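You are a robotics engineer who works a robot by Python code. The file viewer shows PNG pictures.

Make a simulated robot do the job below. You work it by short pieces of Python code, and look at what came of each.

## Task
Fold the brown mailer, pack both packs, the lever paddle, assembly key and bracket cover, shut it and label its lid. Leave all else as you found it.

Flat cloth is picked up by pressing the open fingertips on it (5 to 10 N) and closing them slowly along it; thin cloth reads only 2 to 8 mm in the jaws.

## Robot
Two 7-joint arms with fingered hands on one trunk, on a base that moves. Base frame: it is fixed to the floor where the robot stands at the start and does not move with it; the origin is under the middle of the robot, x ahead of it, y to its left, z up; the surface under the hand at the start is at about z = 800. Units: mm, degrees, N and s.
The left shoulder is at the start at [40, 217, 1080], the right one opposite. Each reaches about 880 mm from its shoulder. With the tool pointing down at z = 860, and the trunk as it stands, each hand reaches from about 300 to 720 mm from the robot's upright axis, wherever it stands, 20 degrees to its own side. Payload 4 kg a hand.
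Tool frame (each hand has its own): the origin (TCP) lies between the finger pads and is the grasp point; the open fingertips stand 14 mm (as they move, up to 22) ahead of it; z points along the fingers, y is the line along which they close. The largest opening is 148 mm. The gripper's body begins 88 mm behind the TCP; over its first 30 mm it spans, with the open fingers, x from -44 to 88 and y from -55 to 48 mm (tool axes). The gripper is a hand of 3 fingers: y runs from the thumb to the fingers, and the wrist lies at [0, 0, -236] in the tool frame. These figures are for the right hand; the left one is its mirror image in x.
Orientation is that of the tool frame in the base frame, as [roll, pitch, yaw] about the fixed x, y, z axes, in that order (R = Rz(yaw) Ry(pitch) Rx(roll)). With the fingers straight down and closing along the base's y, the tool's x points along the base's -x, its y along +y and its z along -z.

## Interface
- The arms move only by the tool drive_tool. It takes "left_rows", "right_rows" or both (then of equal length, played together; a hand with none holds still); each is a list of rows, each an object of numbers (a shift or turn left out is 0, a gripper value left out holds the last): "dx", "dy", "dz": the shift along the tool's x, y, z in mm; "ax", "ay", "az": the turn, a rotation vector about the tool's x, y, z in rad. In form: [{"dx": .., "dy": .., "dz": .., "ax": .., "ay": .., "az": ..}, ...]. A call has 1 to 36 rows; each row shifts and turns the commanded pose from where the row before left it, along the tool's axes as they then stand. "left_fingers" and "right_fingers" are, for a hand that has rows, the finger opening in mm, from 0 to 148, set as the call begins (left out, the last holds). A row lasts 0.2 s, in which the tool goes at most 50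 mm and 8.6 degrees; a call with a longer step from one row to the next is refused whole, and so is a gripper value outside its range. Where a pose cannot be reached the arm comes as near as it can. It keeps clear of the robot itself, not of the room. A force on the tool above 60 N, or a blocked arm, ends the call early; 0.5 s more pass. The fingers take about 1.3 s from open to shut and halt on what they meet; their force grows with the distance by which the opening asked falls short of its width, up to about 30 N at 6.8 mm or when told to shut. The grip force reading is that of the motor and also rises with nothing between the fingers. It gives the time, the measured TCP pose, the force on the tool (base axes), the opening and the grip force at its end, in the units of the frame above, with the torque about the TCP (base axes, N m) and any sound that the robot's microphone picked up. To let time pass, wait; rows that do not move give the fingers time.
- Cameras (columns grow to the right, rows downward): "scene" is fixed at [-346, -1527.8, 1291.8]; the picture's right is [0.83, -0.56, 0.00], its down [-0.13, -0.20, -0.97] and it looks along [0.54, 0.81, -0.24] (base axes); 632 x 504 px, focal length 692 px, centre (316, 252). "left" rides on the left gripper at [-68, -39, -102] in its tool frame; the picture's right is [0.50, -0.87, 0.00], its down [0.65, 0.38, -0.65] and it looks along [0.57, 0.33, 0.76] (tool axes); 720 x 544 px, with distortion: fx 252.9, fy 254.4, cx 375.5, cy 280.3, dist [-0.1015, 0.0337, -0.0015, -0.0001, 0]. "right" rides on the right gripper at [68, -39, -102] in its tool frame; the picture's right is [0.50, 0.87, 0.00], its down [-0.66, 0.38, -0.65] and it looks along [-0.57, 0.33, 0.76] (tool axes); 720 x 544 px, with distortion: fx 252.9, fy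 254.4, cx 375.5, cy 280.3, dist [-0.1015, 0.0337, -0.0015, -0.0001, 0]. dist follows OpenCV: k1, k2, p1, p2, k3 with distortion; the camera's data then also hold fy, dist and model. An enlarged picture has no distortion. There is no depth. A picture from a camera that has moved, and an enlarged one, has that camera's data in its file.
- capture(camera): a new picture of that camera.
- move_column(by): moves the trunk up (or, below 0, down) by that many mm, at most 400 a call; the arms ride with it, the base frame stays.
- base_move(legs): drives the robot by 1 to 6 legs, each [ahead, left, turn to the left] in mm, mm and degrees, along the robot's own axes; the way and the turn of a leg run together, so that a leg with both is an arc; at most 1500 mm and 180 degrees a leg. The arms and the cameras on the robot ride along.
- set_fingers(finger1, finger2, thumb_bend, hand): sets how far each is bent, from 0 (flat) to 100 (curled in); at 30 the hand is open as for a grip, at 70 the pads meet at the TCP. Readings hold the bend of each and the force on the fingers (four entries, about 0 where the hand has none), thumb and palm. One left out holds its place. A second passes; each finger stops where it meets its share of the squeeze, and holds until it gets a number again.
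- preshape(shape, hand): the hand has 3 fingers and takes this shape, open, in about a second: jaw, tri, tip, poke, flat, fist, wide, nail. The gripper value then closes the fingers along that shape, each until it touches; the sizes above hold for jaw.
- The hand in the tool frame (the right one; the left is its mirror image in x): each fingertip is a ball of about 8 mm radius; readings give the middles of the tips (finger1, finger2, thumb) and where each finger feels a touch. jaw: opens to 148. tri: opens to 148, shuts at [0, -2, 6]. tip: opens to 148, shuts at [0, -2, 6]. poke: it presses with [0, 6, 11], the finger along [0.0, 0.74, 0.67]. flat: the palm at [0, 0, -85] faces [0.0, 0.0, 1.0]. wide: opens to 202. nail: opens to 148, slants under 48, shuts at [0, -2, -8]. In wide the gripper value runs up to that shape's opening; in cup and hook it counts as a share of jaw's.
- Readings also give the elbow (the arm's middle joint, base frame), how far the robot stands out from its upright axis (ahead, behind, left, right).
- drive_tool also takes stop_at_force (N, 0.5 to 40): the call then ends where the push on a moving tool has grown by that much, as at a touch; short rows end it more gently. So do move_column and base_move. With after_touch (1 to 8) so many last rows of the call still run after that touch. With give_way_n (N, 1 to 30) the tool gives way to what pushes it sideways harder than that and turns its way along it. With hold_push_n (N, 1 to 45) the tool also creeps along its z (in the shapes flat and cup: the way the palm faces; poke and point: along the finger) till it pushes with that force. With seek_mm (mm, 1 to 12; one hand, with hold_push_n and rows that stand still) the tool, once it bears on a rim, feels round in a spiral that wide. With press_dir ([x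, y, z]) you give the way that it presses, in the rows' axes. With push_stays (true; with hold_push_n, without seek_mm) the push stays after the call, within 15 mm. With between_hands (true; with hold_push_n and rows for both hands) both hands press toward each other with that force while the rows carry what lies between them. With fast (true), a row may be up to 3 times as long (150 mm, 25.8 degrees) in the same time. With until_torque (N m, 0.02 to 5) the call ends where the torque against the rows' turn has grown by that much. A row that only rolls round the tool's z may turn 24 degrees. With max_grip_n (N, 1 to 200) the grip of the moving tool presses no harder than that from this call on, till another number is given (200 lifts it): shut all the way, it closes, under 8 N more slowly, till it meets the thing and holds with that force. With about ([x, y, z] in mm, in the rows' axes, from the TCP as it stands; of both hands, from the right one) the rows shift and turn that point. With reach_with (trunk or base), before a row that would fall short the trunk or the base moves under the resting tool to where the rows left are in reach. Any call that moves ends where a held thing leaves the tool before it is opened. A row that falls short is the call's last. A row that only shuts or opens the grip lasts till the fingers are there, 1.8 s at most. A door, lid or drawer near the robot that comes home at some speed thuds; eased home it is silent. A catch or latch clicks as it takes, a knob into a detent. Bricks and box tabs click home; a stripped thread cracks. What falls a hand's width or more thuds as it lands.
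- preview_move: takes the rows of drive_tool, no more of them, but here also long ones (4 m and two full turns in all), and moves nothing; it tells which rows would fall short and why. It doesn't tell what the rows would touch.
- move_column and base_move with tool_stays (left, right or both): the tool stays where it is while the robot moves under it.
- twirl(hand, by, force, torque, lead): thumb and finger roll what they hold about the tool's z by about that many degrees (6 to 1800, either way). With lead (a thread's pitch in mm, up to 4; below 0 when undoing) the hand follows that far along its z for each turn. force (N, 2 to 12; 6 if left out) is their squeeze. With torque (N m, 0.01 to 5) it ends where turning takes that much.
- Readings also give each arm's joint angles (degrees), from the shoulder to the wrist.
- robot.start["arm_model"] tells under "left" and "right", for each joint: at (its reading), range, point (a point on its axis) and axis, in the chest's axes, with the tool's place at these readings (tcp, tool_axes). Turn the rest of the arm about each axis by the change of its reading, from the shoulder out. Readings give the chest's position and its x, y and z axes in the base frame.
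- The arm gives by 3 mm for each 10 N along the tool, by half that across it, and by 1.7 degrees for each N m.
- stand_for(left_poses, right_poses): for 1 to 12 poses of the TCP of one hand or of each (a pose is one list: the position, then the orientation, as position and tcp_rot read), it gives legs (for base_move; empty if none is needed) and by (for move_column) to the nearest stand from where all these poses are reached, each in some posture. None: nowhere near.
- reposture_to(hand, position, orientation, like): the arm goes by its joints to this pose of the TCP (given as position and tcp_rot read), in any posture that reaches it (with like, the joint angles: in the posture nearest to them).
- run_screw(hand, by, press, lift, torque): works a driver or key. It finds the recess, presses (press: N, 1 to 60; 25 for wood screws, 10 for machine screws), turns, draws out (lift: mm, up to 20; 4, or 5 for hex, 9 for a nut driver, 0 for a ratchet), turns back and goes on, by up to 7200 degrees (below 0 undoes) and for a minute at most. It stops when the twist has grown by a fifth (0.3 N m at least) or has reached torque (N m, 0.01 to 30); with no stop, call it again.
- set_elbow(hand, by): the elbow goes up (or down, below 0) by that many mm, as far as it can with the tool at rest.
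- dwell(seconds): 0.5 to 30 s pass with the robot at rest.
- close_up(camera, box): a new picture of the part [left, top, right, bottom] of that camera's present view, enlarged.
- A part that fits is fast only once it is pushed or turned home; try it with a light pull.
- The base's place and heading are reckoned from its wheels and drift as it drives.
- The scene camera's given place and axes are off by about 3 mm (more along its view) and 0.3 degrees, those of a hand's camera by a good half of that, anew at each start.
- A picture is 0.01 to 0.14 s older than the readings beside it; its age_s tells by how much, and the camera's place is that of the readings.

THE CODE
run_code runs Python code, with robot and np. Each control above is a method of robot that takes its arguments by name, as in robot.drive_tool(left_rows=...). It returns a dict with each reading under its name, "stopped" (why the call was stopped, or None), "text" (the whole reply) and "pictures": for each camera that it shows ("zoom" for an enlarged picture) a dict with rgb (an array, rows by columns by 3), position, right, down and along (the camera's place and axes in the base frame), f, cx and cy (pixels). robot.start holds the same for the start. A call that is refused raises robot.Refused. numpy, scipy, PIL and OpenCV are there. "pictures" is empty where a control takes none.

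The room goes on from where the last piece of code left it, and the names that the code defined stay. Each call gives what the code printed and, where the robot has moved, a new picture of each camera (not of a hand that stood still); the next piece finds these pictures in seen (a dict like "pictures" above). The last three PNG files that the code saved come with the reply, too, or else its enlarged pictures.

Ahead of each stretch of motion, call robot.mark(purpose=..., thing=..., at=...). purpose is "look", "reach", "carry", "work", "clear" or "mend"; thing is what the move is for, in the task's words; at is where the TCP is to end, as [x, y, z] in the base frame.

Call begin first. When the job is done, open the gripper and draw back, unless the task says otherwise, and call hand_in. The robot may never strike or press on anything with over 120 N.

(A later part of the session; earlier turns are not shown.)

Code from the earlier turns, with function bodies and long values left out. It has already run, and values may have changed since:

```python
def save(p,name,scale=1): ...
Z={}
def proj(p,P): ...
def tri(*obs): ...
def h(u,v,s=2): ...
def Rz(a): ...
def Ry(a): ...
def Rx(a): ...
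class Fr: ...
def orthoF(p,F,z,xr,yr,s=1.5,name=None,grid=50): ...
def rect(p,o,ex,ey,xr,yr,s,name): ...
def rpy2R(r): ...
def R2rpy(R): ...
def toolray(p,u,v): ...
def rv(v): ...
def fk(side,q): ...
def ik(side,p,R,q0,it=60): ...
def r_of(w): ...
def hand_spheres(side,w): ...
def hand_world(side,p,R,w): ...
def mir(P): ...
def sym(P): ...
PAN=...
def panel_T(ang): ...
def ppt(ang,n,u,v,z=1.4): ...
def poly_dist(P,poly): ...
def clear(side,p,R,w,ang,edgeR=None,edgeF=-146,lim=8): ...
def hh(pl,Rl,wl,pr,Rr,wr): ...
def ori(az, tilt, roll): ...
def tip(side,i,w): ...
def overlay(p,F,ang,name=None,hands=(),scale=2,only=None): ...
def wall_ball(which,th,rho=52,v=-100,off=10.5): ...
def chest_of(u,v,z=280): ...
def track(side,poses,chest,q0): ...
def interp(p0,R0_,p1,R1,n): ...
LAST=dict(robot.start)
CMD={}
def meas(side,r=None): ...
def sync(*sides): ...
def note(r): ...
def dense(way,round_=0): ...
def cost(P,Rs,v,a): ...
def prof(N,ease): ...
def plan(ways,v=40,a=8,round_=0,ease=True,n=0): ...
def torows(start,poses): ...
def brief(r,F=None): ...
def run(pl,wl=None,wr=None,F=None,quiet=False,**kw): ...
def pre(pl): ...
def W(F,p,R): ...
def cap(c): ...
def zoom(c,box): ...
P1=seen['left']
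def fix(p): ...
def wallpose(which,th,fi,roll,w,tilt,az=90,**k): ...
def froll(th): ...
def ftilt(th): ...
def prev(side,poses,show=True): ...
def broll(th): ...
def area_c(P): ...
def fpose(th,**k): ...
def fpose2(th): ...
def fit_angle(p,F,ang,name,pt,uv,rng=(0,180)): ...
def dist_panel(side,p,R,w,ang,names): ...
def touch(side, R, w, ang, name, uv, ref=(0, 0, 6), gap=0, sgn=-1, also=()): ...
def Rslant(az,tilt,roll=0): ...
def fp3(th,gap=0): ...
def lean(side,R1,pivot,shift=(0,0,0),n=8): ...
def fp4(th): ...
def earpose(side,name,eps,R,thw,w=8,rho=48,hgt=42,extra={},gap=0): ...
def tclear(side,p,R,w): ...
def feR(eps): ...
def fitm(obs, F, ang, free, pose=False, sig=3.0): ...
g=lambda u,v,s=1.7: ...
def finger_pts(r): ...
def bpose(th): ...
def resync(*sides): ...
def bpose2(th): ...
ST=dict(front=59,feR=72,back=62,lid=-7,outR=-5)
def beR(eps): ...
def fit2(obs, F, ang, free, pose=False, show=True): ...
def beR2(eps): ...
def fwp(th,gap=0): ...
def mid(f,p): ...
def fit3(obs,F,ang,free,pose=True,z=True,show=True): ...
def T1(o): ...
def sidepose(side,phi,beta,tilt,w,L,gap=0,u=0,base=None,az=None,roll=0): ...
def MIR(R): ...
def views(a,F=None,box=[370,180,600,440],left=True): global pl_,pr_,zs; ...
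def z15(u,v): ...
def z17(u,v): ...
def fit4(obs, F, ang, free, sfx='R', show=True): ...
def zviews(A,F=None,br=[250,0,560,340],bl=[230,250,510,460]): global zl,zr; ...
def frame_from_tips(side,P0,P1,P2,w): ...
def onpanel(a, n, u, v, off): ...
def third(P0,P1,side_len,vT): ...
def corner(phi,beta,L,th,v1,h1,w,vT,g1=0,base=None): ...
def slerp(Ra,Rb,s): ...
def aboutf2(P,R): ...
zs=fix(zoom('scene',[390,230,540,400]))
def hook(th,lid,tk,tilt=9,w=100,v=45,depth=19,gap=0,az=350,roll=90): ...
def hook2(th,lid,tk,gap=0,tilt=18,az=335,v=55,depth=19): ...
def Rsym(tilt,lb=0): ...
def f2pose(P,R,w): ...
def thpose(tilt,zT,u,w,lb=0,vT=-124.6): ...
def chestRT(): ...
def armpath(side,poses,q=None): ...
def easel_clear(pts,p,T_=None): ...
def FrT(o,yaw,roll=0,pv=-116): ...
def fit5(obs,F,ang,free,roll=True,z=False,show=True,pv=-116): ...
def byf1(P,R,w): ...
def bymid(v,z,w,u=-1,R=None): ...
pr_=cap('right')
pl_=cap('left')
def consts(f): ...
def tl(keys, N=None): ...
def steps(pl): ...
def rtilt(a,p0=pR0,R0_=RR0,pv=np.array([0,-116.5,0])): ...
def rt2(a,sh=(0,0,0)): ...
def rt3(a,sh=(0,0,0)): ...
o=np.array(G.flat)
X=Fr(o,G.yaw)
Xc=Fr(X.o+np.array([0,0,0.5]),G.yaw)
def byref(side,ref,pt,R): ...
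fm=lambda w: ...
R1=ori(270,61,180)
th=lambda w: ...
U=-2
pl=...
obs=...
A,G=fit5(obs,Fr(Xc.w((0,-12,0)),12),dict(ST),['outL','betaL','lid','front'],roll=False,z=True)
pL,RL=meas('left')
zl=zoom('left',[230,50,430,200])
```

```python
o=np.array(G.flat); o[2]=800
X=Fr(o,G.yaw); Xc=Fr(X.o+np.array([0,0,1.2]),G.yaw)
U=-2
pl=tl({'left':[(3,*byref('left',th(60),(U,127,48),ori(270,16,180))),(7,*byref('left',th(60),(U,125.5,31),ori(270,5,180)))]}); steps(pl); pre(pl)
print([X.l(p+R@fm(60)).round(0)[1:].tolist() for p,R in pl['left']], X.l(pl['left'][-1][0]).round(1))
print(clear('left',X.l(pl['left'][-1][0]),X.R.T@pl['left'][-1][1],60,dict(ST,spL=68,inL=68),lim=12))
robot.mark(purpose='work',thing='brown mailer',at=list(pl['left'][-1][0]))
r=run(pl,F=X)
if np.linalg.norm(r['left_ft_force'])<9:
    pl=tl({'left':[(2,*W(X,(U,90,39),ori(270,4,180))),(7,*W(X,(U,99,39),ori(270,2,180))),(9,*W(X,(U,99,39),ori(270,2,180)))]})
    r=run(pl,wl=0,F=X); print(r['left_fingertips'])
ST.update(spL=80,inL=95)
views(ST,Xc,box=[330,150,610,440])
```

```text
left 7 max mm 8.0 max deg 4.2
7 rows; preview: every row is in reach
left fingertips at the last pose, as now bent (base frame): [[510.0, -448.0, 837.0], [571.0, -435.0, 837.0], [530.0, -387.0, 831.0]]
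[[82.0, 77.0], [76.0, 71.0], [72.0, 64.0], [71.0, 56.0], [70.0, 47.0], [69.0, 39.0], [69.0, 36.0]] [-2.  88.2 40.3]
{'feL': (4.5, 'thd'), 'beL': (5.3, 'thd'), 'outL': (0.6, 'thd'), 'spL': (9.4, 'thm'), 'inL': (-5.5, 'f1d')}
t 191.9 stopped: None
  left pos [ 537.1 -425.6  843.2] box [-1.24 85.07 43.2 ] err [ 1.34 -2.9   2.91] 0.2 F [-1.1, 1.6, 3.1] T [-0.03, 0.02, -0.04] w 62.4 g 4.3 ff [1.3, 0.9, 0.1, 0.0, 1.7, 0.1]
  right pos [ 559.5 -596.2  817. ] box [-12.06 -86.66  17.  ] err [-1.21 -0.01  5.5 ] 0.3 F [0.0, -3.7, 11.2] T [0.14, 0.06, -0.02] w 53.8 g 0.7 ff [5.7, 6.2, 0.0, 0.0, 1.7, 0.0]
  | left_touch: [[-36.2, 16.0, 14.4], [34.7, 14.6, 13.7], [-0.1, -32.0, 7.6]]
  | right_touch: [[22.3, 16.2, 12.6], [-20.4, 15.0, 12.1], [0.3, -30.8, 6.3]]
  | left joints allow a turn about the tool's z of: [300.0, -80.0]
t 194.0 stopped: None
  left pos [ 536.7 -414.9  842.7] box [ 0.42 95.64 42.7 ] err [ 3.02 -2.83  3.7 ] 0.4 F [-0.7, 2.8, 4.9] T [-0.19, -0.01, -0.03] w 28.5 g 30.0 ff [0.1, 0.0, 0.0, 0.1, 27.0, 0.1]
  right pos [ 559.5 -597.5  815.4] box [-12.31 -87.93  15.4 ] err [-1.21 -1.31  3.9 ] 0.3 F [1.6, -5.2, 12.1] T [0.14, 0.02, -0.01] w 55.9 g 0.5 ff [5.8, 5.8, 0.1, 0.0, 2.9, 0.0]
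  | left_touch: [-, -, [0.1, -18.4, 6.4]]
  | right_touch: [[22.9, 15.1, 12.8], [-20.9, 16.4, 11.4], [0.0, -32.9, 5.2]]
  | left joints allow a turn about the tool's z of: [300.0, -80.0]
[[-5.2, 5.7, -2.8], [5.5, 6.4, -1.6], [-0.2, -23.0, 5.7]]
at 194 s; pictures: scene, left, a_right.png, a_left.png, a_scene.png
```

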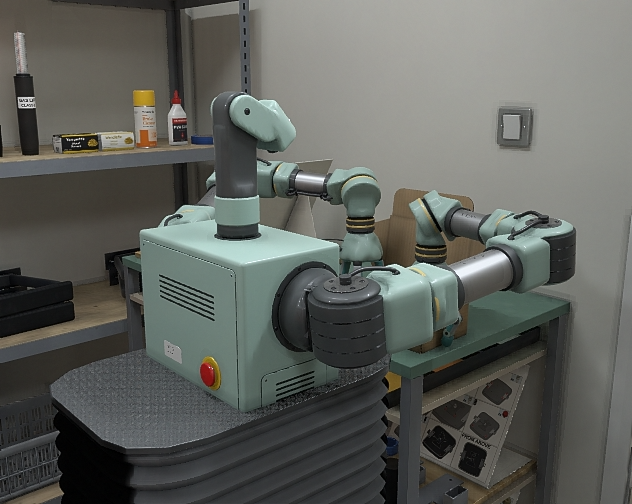

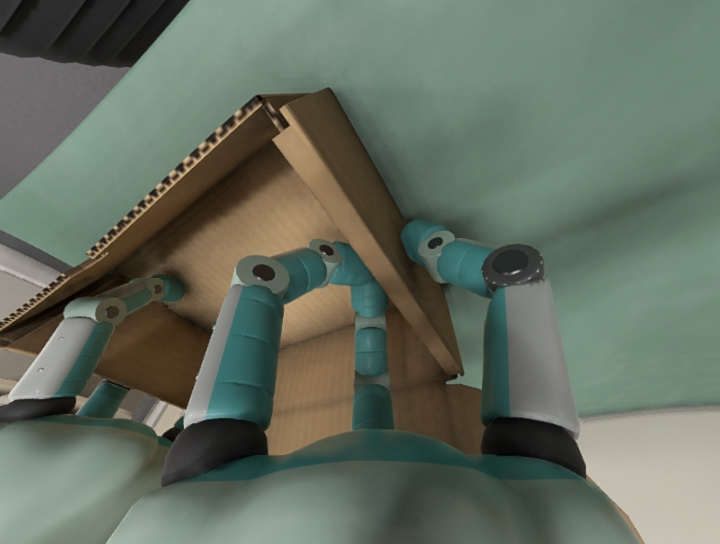

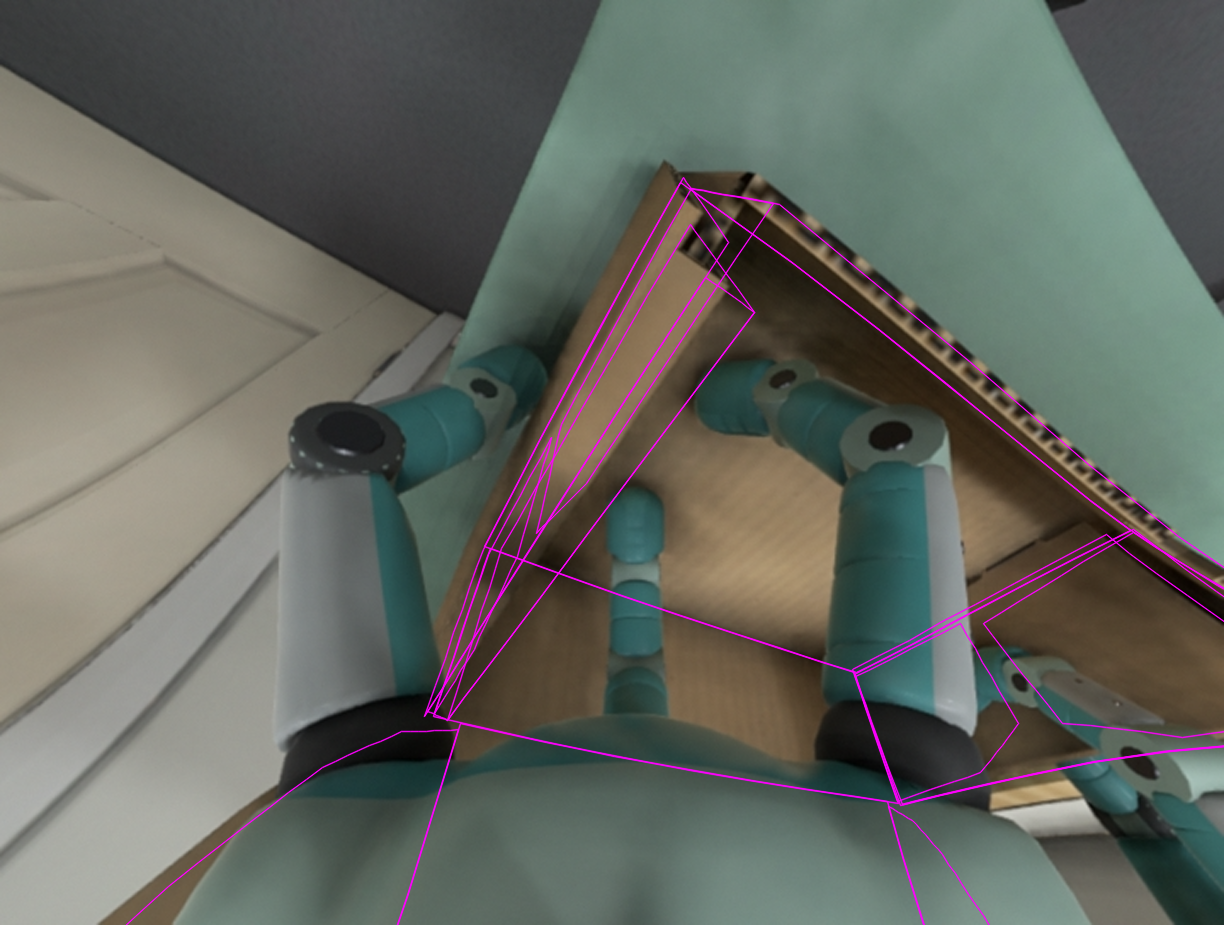

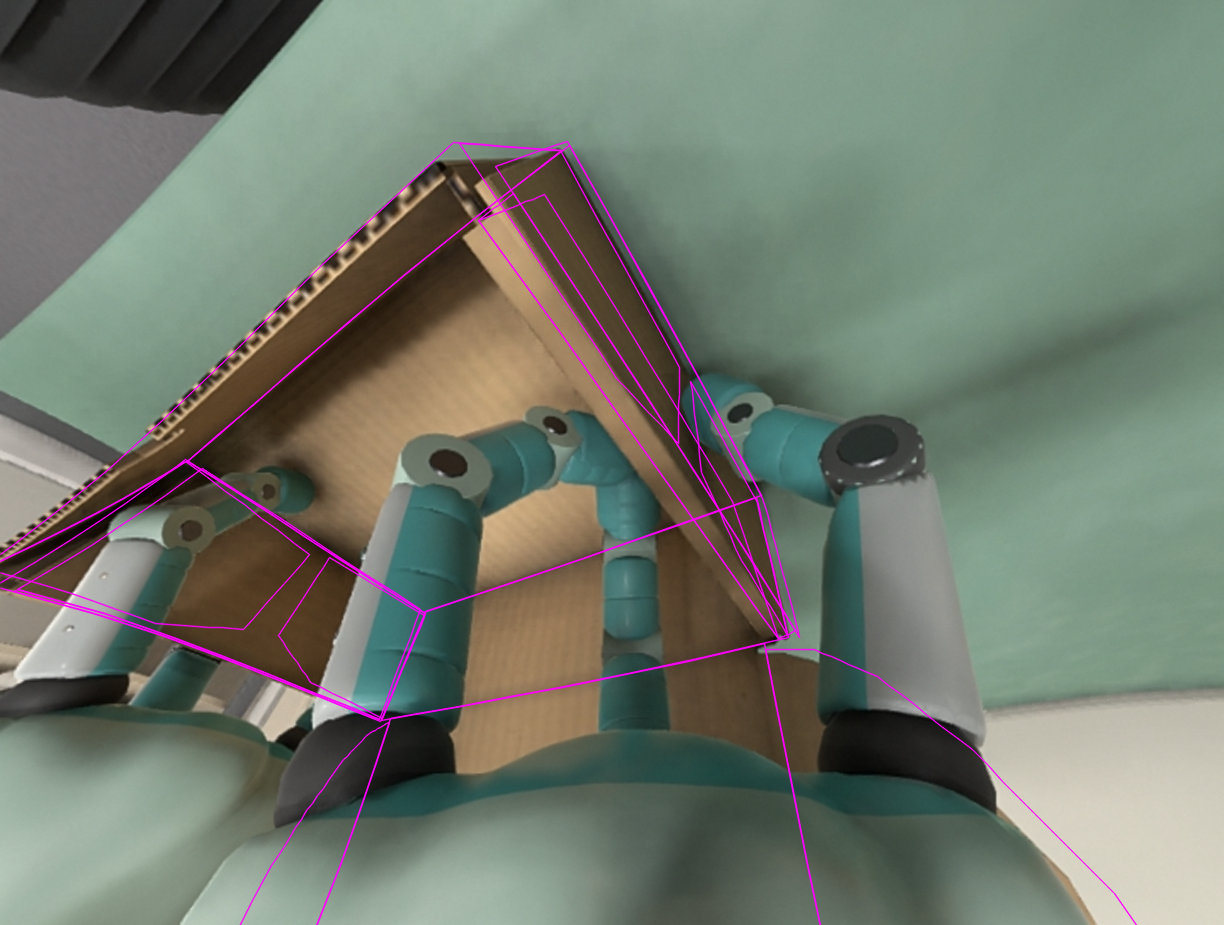

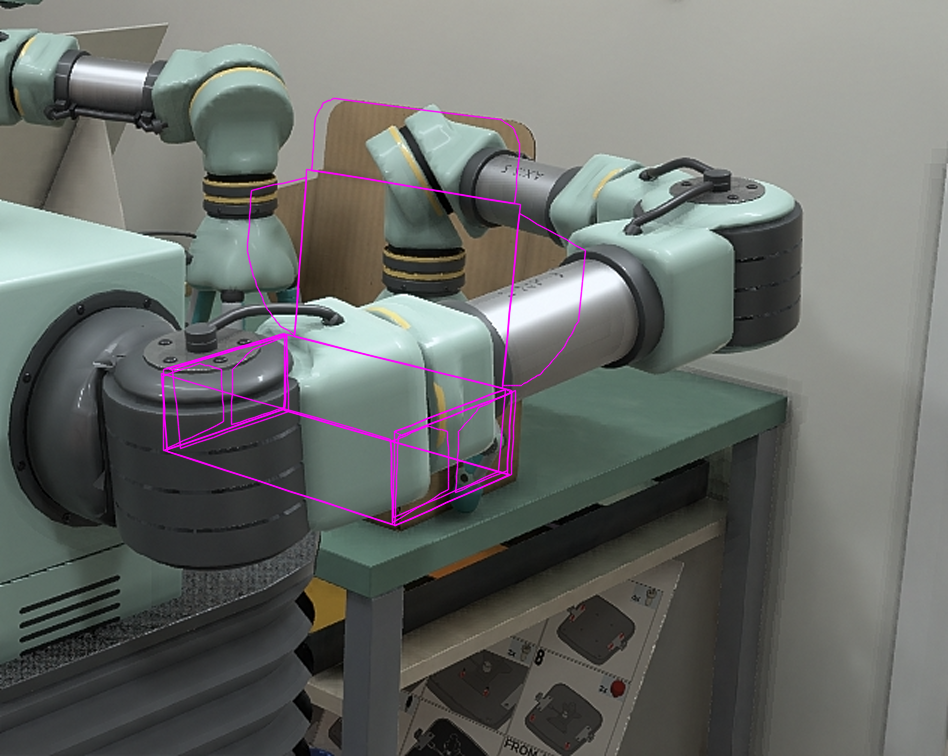

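```python
z1=zoom('right',[540,270,720,406]); save(z1,'z1.png')
z2=zoom('left',[240,70,480,400]); save(z2,'z2.png')
obs=[(pl_,'outL',(-75,115,0),g(560,149)),(pl_,'outL',(-75,183,0),g(477,184)),(pl_,'outL',(76,183,0),g(788,636)),(pl_,'front',(-141,112.5,1.4),g(441,165)),
     (pr_,'outR',(-75,-115,0),g(665,162)),(pr_,'front',(-141,-112.5,1.4),g(753,179)),(pr_,'inL',(-68,256,0),g(1084,522))]
A,G=fit5(obs,Fr(Xc.w((0,-2,0)),Xc.yaw),dict(ST),['outL','betaL','front'],roll=False,z=True)
pL,RL=meas('left')
for t in LAST['left_fingertips']: print(G.l(pL+RL@np.array(t)).round(1))
print(G.l(G.w(ppt(A,'inL',0,256,0))).round(1))
```

```text
{'outL': 90.4, 'betaL': 153.2, 'front': 84.9} [-0.1 -2.  -0.3 -0.5] T [  -9.5 -135.6    0.7] 10.8 res [ 0.8 -1.   0.8  0.3 -0.9  1.7 -0.1 -0.8  0.4 -0.5 -1.  -0.   0.6  0.1]
[-5.1 94.  45. ]
[ 5.6 93.3 43.9]
[ -0.2 122.4  35.3]
[-0.  77.3 11.9]
at 194 s; pictures: z1.png, z2.png
```

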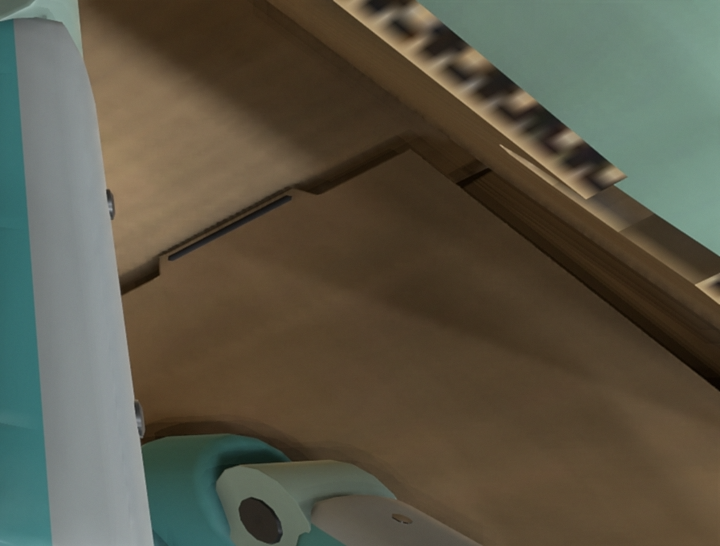

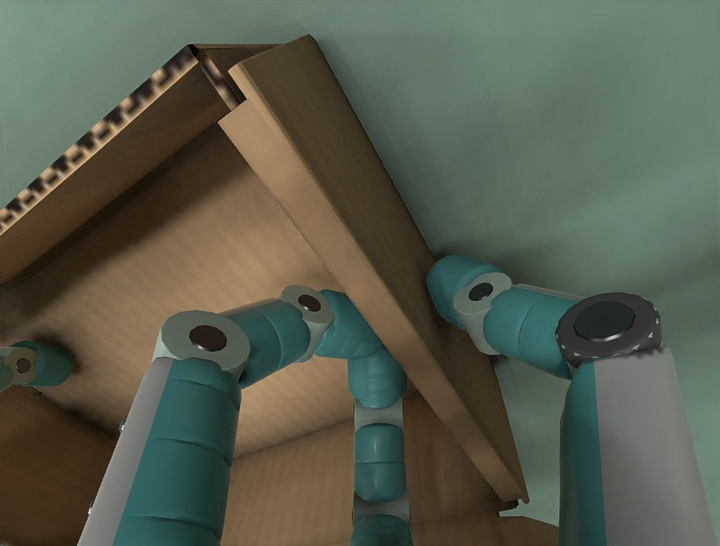

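```python
for be in (150,156,162,168,174,180):
    a=dict(A,spL=min(be/2,85),inL=be-min(be/2,85))
    print(be,[np.round(np.ravel(proj(z1,G.w(ppt(a,'inL',*uv,0)))),0).tolist() for uv in [(-68,256),(-54,256),(-52,259.5),(-26,259.5)]],ppt(a,'inL',0,256,0).round(1))
for uv in [(-54,109.5),(-24,109.5),(-70,111),(-74,100),(-74,80)]: print(uv,np.round(np.ravel(proj(z1,G.w(np.array([*uv,2.8])))),0))
print(PAN.keys()); print(LAST['left_bend'],LAST['left_fingertips'])
z3=zoom('right',[580,280,680,355]); save(z3,'z3.png')
```

```text
150 [[412.0, 152.0], [317.0, 200.0], [286.0, 190.0], [138.0, 267.0]] [ 0.  74.2 13.9]
156 [[412.0, 149.0], [320.0, 196.0], [290.0, 186.0], [146.0, 261.0]] [ 0.  80.3 10.3]
162 [[417.0, 150.0], [327.0, 196.0], [298.0, 186.0], [156.0, 260.0]] [ 0.  86.7  7.4]
168 [[425.0, 154.0], [337.0, 199.0], [309.0, 189.0], [170.0, 261.0]] [ 0.  93.3  5.2]
174 [[438.0, 163.0], [351.0, 206.0], [324.0, 197.0], [186.0, 267.0]] [  0.  100.2   3.9]
180 [[455.0, 174.0], [368.0, 216.0], [342.0, 208.0], [205.0, 276.0]] [  0.  107.1   3.4]
(-54, 109.5) [372. 218.]
(-24, 109.5) [211. 296.]
(-70, 111) [475. 173.]
(-74, 100) [472. 138.]
(-74, 80) [415.  95.]
dict_keys(['floor', 'front', 'back', 'lid', 'tuck', 'feL', 'beL', 'outL', 'spL', 'inL', 'dustL', 'feR', 'beR', 'outR', 'spR', 'inR', 'dustR'])
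[73.0, 73.0, 61.0] [[-5.2, 5.7, -2.8], [5.5, 6.4, -1.6], [-0.2, -23.0, 5.7]]
at 194 s; pictures: z3.png
```

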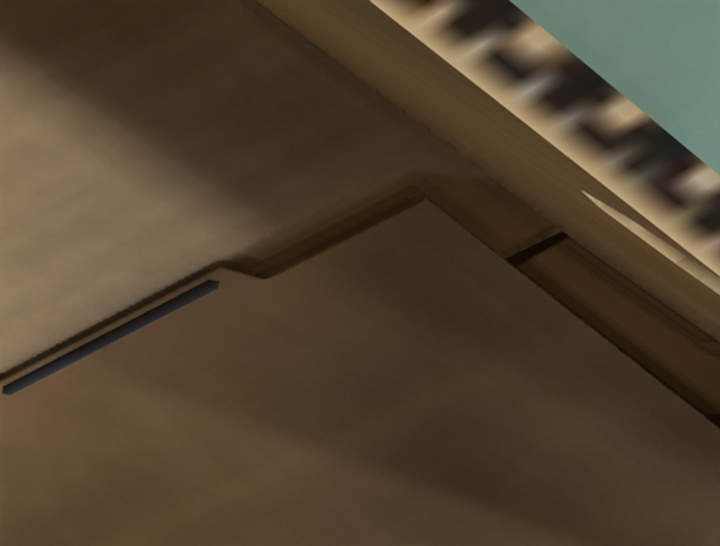

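```python
o=np.array(G.flat); o[2]=800
X=Fr(o,G.yaw); Xc=Fr(X.o+np.array([0,0,0.8]),G.yaw)
print(X.l(CMD['left'][0]).round(1),X.l(meas('left')[0]).round(1))
robot.mark(purpose='work',thing='brown mailer',at=list(X.w((-1,100,25))))
pl=tl({'left':[(1,*W(X,(-2,100,38),ori(270,2,180))),(4,*W(X,(-2,99.5,25),ori(270,1,180)))]})
r=run(pl,wl=40,F=X); print(r['left_fingertips'])
pl=tl({'left':[(5,*W(X,(-2,103,25),ori(270,1,180))),(9,*W(X,(-2,103,25),ori(270,1,180)))]})
r=run(pl,wl=0,F=X); print(r['left_fingertips'])
z1=zoom('right',[540,270,720,406]); save(z1,'z1.png')
```

```text
[ -2.4 103.   39. ] [ 0.1 99.6 42.7]
t 195.4 stopped: None
  left pos [ 536.4 -417.8  825.2] box [-0.77 96.83 25.2 ] err [ 1.71 -2.4   0.2 ] 0.1 F [-0.6, 1.6, 1.0] T [-0.02, 0.01, -0.02] w 42.5 g 16.4 ff [0.9, 0.8, 0.1, 0.0, 4.2, 0.0]
  right pos [ 559.6 -597.5  815.4] box [-11.7  -84.03  15.4 ] err [-1.11 -1.31  3.9 ] 0.3 F [0.7, -5.0, 12.3] T [0.12, 0.03, 0.0] w 56.1 g 0.1 ff [6.0, 6.2, 0.0, 0.0, 2.9, 0.1]
  | left_touch: [[-23.1, 8.6, 11.6], [23.5, 8.4, 11.3], [-0.1, -21.5, 5.1]]
  | right_touch: [[22.8, 15.4, 12.3], [-21.2, 16.6, 12.4], [0.4, -30.9, 6.2]]
  | left joints allow a turn about the tool's z of: [300.0, -70.0]
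[[-21.9, 14.5, 3.9], [23.4, 13.9, 4.9], [-0.6, -27.8, 5.3]]
t 197.5 stopped: None
  left pos [ 535.7 -411.5  825.4] box [ -0.28 103.15  25.4 ] err [1.66 0.47 0.4 ] 0.1 F [-0.4, 6.7, 0.7] T [0.03, 0.05, 0.02] w 25.9 g 30.4 ff [0.0, 0.0, 0.0, 0.1, 23.0, 0.1]
  right pos [ 559.5 -597.5  815.4] box [-11.8  -84.02  15.4 ] err [-1.21 -1.31  3.9 ] 0.2 F [1.0, -5.8, 12.2] T [0.15, 0.04, -0.03] w 56.8 g 0.5 ff [5.8, 5.9, 0.0, 0.1, 3.9, 0.0]
  | left_touch: [-, -, [-0.2, -13.0, 4.4]]
  | right_touch: [[21.5, 15.4, 11.8], [-21.5, 15.8, 12.1], [0.0, -33.9, 6.1]]
  | left joints allow a turn about the tool's z of: [300.0, -80.0]
[[-5.1, 2.1, -1.6], [4.8, 3.4, -1.9], [-0.1, -16.3, 4.0]]
at 198 s; pictures: scene, left, z1.png
```

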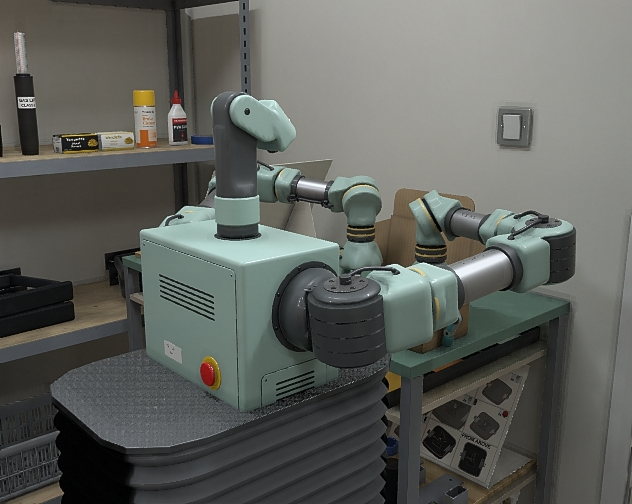

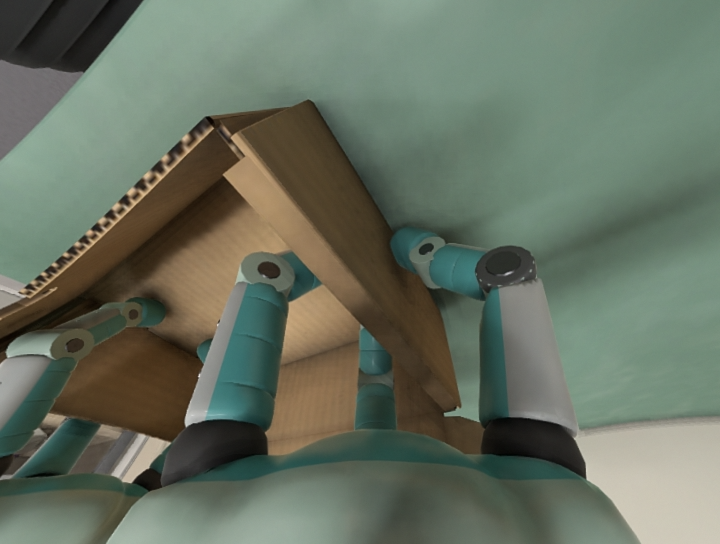

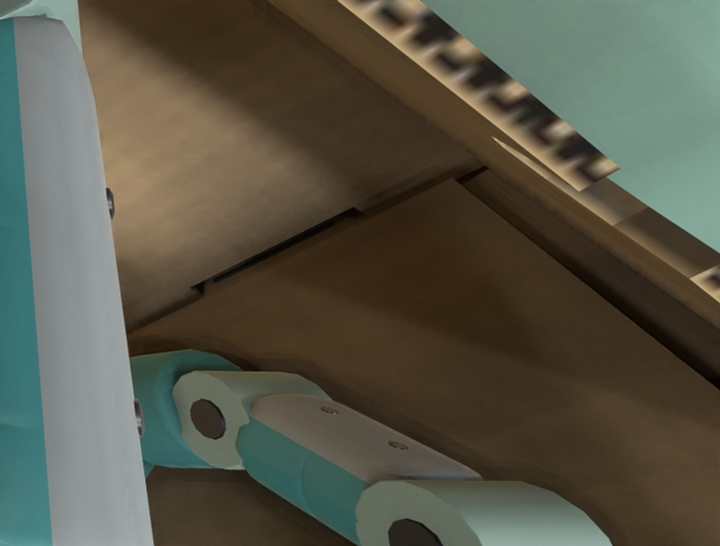

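```python
robot.mark(purpose='work',thing='brown mailer',at=list(X.w((-1,103,19))))
pl=tl({'left':[(4,*W(X,(-2,103,17),ori(270,1,180))),(5,*W(X,(-2,103,17),ori(270,1,180)))]})
r=run(pl,F=X); print(r['left_fingertips']); print([l for l in r['text'].split('\n') if 'heard' in l])
z1=zoom('right',[540,270,720,406]); save(z1,'z1.png')
```

```text
t 198.6 stopped: None
  left pos [ 535.7 -411.5  823.1] box [ -0.28 103.15  23.1 ] err [1.66 0.47 6.1 ] 0.4 F [-1.8, 10.6, 13.6] T [0.17, 0.06, 0.04] w 25.8 g 30.1 ff [0.0, 0.0, 0.0, 0.1, 27.9, 0.0]
  right pos [ 559.4 -597.5  815.4] box [-11.9 -84.   15.4] err [-1.31 -1.31  3.9 ] 0.2 F [1.4, -7.3, 11.3] T [0.09, 0.0, -0.02] w 56.8 g 1.2 ff [5.7, 5.4, 0.0, 0.0, 4.1, 0.0]
  | left_touch: [-, -, [0.5, -13.3, 3.8]]
  | right_touch: [[21.0, 16.2, 11.6], [-20.9, 16.2, 11.7], [-0.1, -34.4, 6.3]]
  | left joints allow a turn about the tool's z of: [300.0, -70.0]
[[-4.5, 1.4, -2.1], [4.8, 3.4, -1.9], [-0.1, -16.3, 4.0]]
[]
at 199 s; pictures: scene, z1.png
```

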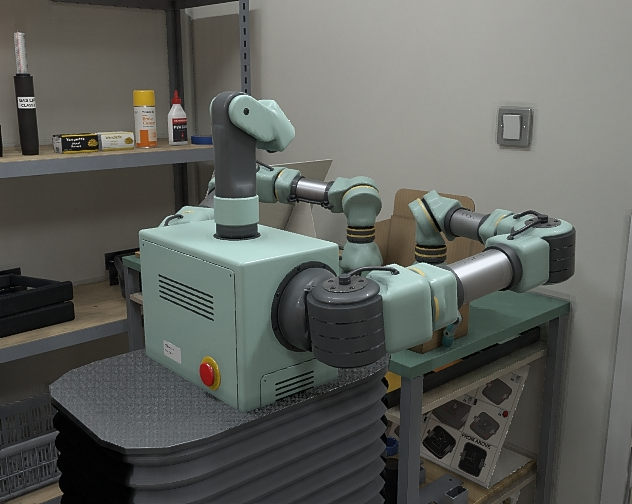

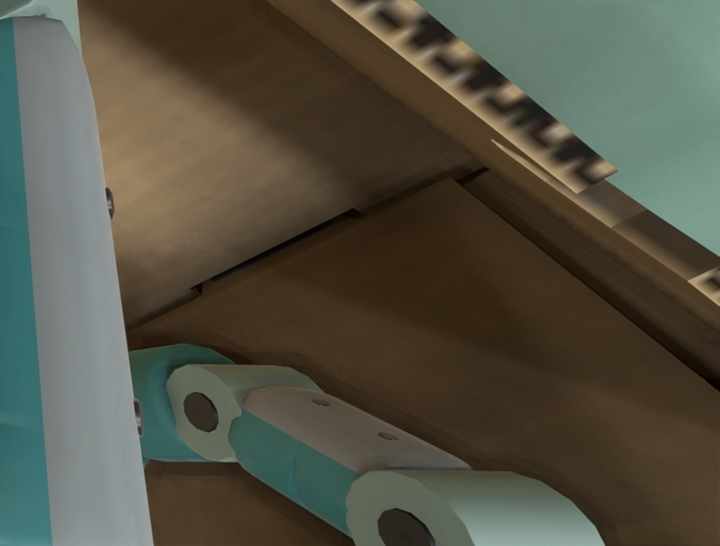

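```python
print(r['text'][-900:])
z1=zoom('right',[575,300,675,375]); save(z1,'z1.png')
z2=zoom('left',[70,280,230,400]); save(z2,'z2.png')
z3=zoom('left',[190,80,350,200]); save(z3,'z3.png')
```

```text
elbow: [367.3, -185.0, 1081.4]
right_position: [559.4, -597.5, 815.4]
right_tcp_rot: [-179.2, 0.1, -168.6]
right_ft_force: [1.4, -7.3, 11.3]
right_ft_torque: [0.09, 0.0, -0.02]
right_grip_width: 56.8
right_grasp_force: 1.2
right_shape: jaw
right_bend: [60.0, 60.0, 53.0]
right_finger forces: [5.7, 5.4, 0.0, 0.0, 4.1, 0.0]
right_fingertips: [[25.0, 13.6, 2.4], [-24.8, 13.0, 2.7], [0.4, -40.2, 6.4]]
right_touch: [[21.0, 16.2, 11.6], [-20.9, 16.2, 11.7], [-0.1, -34.4, 6.3]]
right_joint angles: [97.5, 13.6, -89.7, 96.5, -119.7, 112.4, 131.8]
right_elbow: [524.2, -871.6, 1040.2]
left joints allow a turn about the tool's z of: [300.0, -70.0]
trunk travel left (down, up): [-168.0, 338.0]
robot x, y, heading: [97.4, -648.3, 6.9]
stands out: [529.0, 276.0, 500.0, 326.0]
chest position: [100.4, -649.0, 996.5]
chest axes: [[0.9926, 0.1212, -0.0025], [-0.1212, 0.9926, -0.0009], [0.0023, 0.0012, 1.0]]
at 199 s; pictures: z1.png, z2.png, z3.png
```

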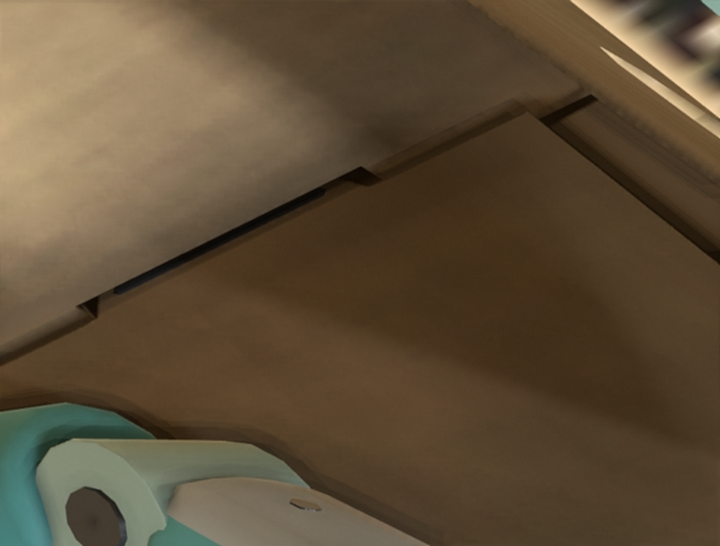

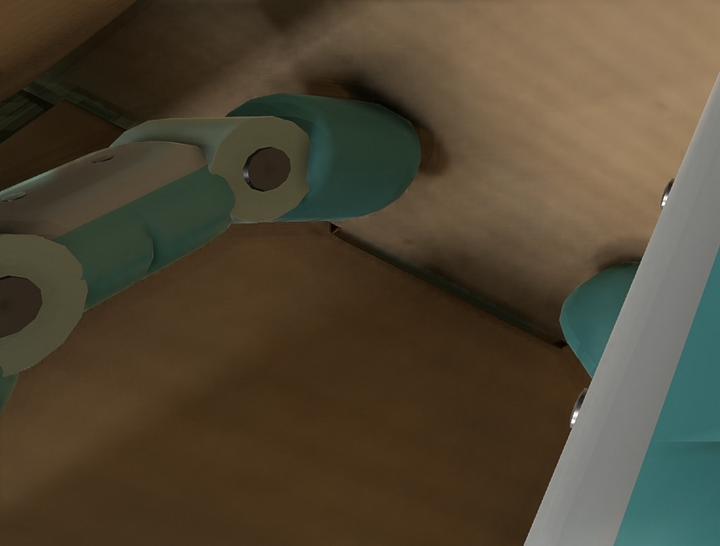

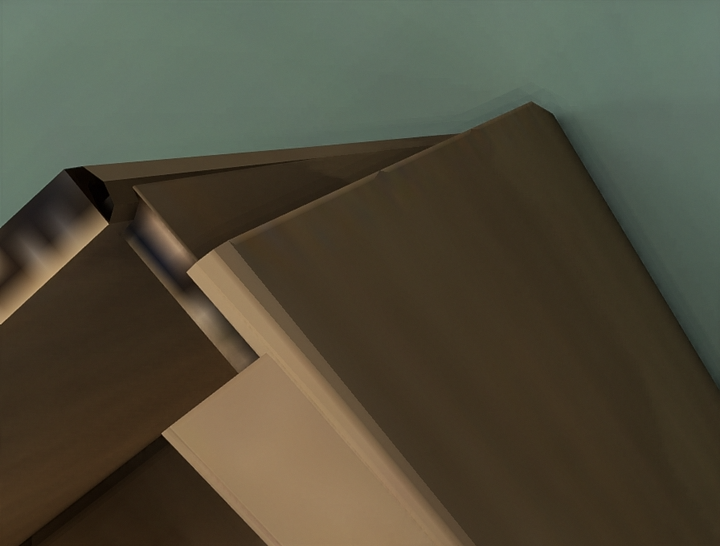

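```python
pl=tl({'left':[(2,*W(X,(-1,107.5,16),ori(270,0,180))),(5,*W(X,(-1,108,11.5),ori(270,-2,180))),(6,*W(X,(-1,108,11.5),ori(270,-2,180)))]})
r=run(pl,F=X); print(r['left_fingertips']); print([l for l in r['text'].split('\n') if 'heard' in l])
z1=zoom('right',[575,300,675,375]); save(z1,'z1.png')
```

```text
t 199.9 stopped: None
  left pos [ 535.4 -409.2  820.3] box [ -0.14 105.46  20.3 ] err [ 1.32 -2.33  8.8 ] 0.2 F [-4.5, 1.6, 19.8] T [0.06, 0.02, 0.0] w 26.1 g 29.8 ff [0.0, 0.0, 0.1, 0.1, 26.7, 0.0]
  right pos [ 560.5 -597.7  815.7] box [-10.85 -84.4   15.7 ] err [-0.21 -1.51  4.2 ] 0.4 F [2.7, -5.7, 11.5] T [0.11, 0.01, -0.01] w 56.8 g 0.4 ff [4.9, 5.8, 0.1, 0.0, 3.5, 0.0]
  | left_touch: [-, -, [-0.5, -11.2, 2.0]]
  | right_touch: [[21.2, 15.8, 11.3], [-20.4, 16.1, 12.0], [0.3, -34.8, 5.5]]
  | left joints allow a turn about the tool's z of: [300.0, -70.0]
  | heard: click, click
[[-4.1, 3.4, -0.8], [4.5, 4.5, -1.7], [-0.8, -16.4, 3.7]]
['heard: click, click']
at 200 s; pictures: scene, z1.png
```

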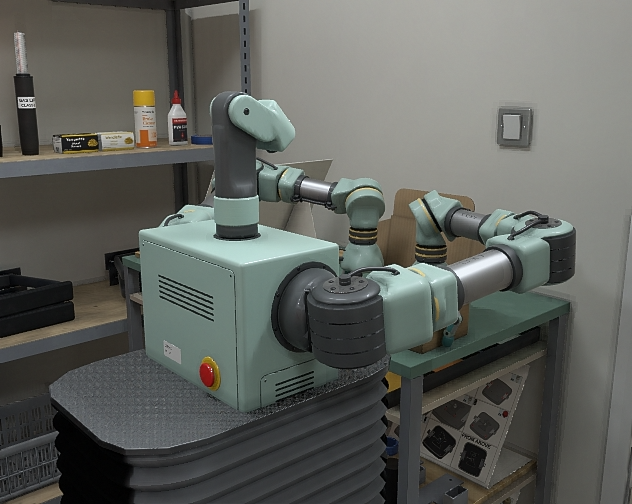

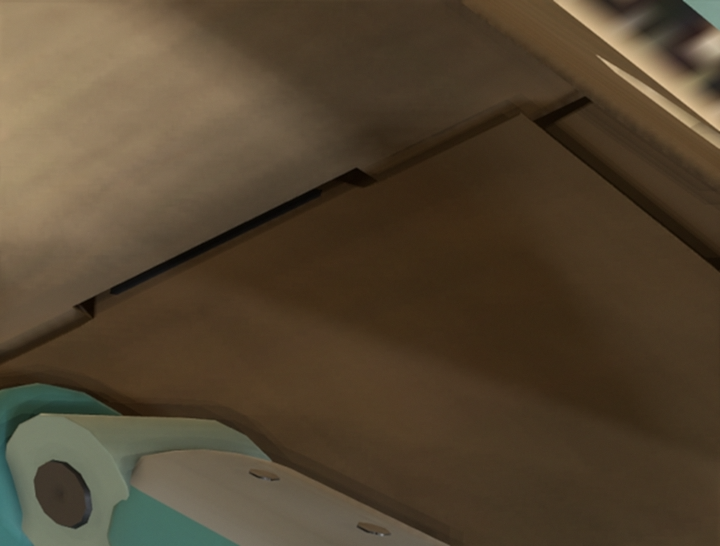

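```python
ST.update(outL=90,spL=80,inL=100,feL=90,beL=90,front=85,back=88,lid=-7)
print({k:(v['rgb'].shape,np.round(v['position']).tolist(),round(v['f'])) for k,v in Z.items()})
save(robot.start['pictures']['left'],'s1.png'); save(Z['l2'],'s2.png'); save(Z['l3'],'s3.png')
```

```text
{'l1': ((546, 720, 3), [609.0, 204.0, 1097.0], 403), 'l2': ((546, 720, 3), [609.0, 204.0, 1097.0], 468), 'l3': ((546, 720, 3), [609.0, 204.0, 1097.0], 595), 's1': ((504, 632, 3), [-346.0, -1528.0, 1292.0], 3366), 's2': ((504, 632, 3), [-346.0, -1528.0, 1292.0], 3241), 'r1': ((546, 720, 3), [371.0, -153.0, 1153.0], 404), 's3': ((504, 632, 3), [-346.0, -1528.0, 1292.0], 2407), 's4': ((504, 632, 3), [-346.0, -1528.0, 1292.0], 1823), 's5': ((504, 632, 3), [-346.0, -1528.0, 1292.0], 822), 'r2': ((546, 720, 3), [371.0, -153.0, 1153.0], 407), 'l4': ((546, 720, 3), [609.0, 204.0, 1097.0], 762), 's6': ((504, 632, 3), [-346.0, -1528.0, 1292.0], 4167), 's7': ((504, 632, 3), [-346.0, -1528.0, 1292.0], 4167), 'm1': ((546, 720, 3), [426.0, 265.0, 1227.0], 750), 'm2': ((546, 720, 3), [426.0, 265.0, 1227.0], 760), 'm3': ((546, 720, 3), [426.0, 265.0, 1227.0], 379), 'm4': ((546, 720, 3), [426.0, 265.0, 1227.0], 630), 'm5': ((546, 720, 3), [426.0, 265.0, 1227.0], 451), 's8': ((504, 632, 3), [-346.0, -1528.0, 1292.0], 2326), 'a1': ((546, 720, 3), [488.0, -335.0, 1228.0], 431), 'a2': ((546, 720, 3), [484.0, -755.0, 1151.0], 404), 'b1': ((546, 720, 3), [504.0, -513.0, 920.0], 274), 'b2': ((504, 632, 3), [-344.0, -1538.0, 1292.0], 2084), 'c1': ((546, 720, 3), [546.0, -250.0, 917.0], 306), 'c2': ((504, 632, 3), [-344.0, -1538.0, 1292.0], 1750), 'd1': ((546, 720, 3), [513.0, -508.0, 917.0], 240), 'e1': ((546, 720, 3), [581.0, -496.0, 925.0], 240), 'f1': ((546, 720, 3), [580.0, -496.0, 925.0], 274), 'f2': ((546, 720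, 3), [500.0, -764.0, 931.0], 309), 'f3': ((504, 632, 3), [-344.0, -1538.0, 1292.0], 2431), 'g1': ((546, 720, 3), [471.0, -538.0, 910.0], 293)}
at 200 s; pictures: s1.png, s2.png, s3.png
```

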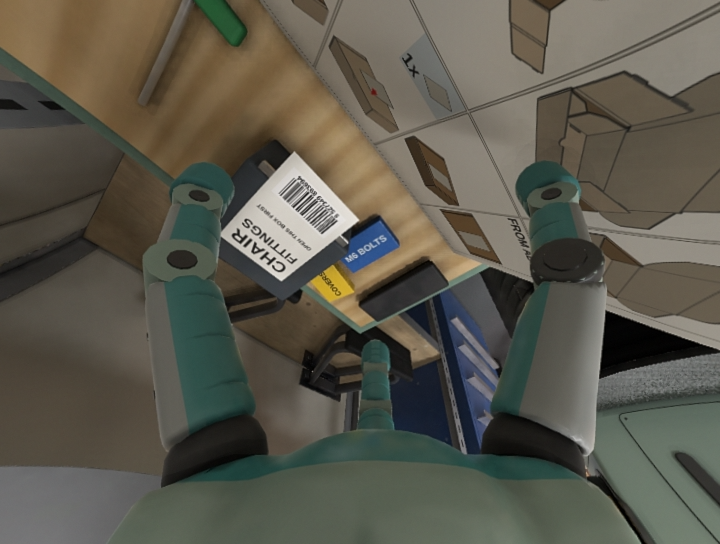

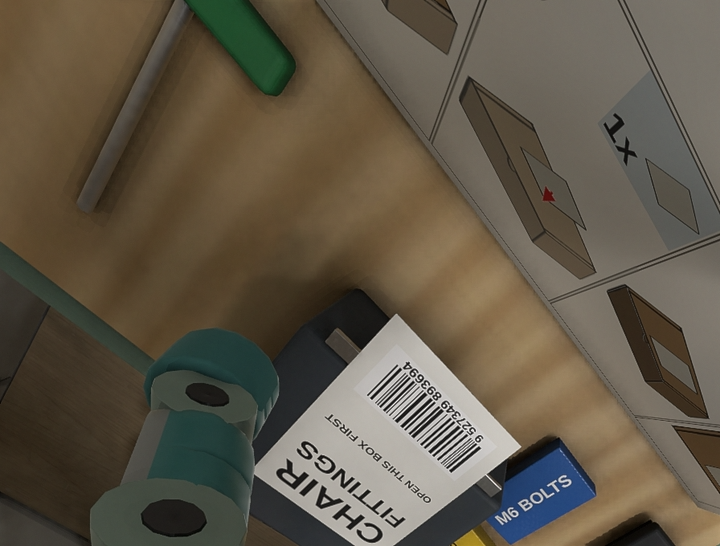

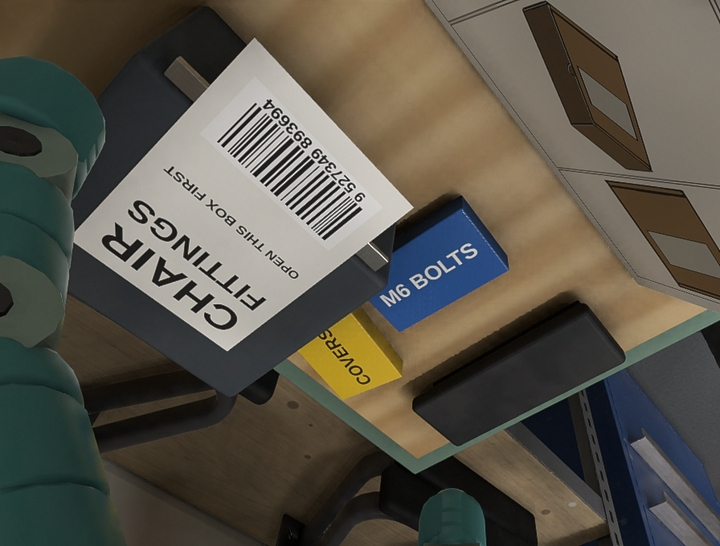

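```python
save(Z['m1'],'s1.png'); save(Z['m2'],'s2.png'); save(Z['m4'],'s3.png')
```

```text
at 200 s; pictures: s1.png, s2.png, s3.png
```

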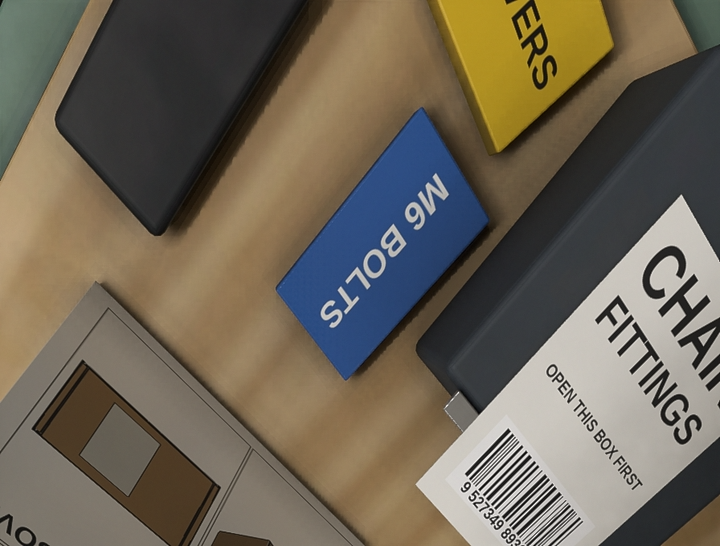

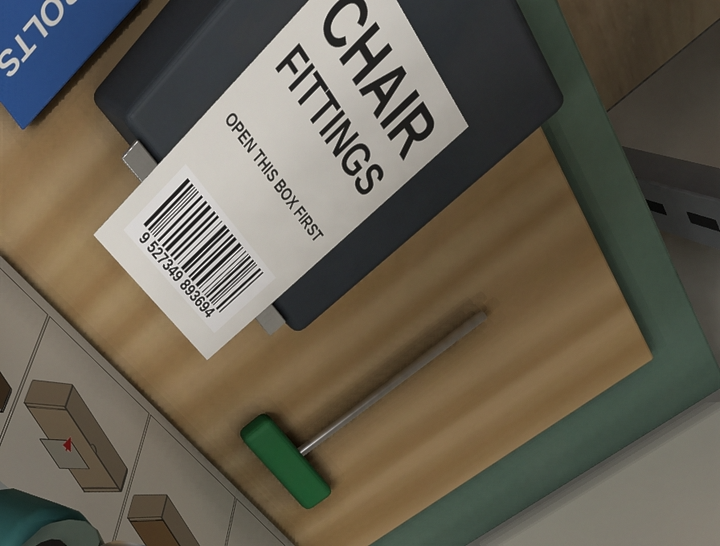

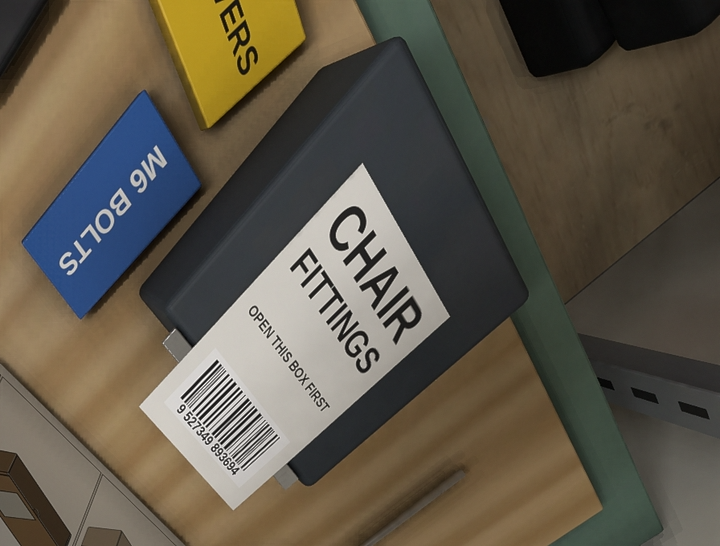

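```python
save(Z['s6'],'s1.png'); save(Z['s7'],'s2.png'); save(Z['r2'],'s3.png')
```

```text
at 200 s; pictures: s1.png, s2.png, s3.png
```

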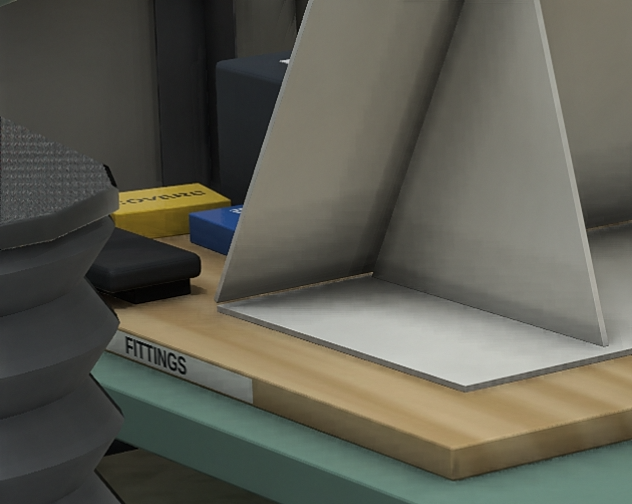

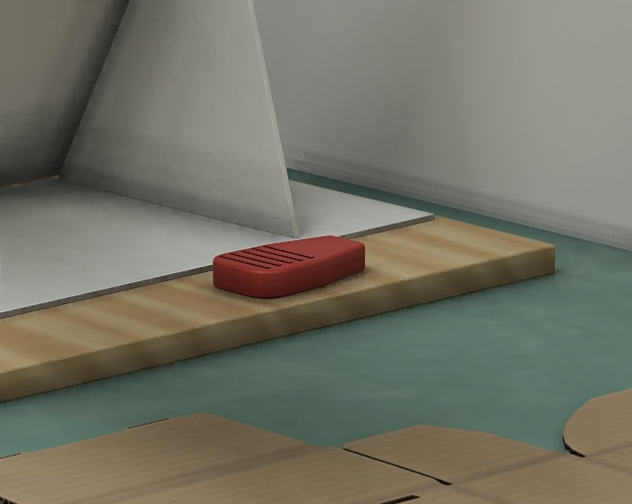

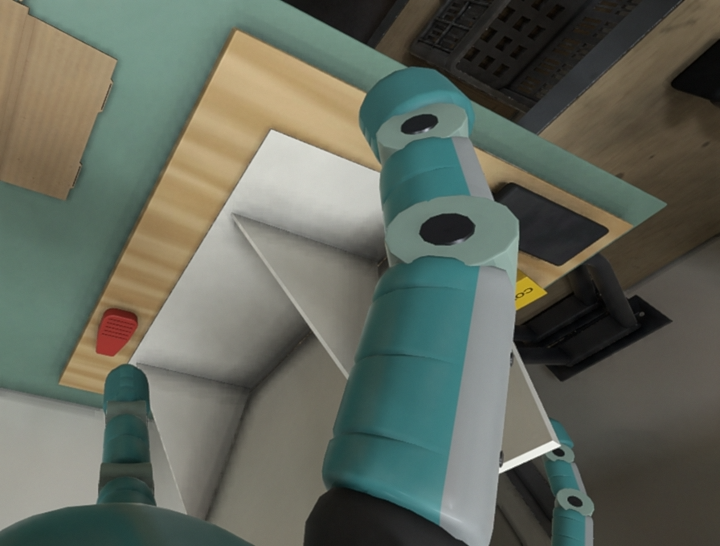

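```python
from PIL import Image
def up(p,name,s=1.7,box=None):
    im=Image.fromarray(np.asarray(p['rgb']).astype('uint8'))
    if box: im=im.crop(box)
    im.resize((int(im.width*s),int(im.height*s)),Image.LANCZOS).save(name)
print(type(P1), P1.keys() if isinstance(P1,dict) else None)
pp=P1 if 'rgb' in P1 else P1['left']
up(pp,'s1.png'); save(Z['m3'],'s2.png'); save(Z['m5'],'s3.png')
```

```text
<class 'dict'> dict_keys(['position', 'right', 'down', 'along', 'f', 'cx', 'cy', 'fy', 'dist', 'model', 'age_s', 'rgb'])
at 200 s; pictures: s1.png, s2.png, s3.png
```

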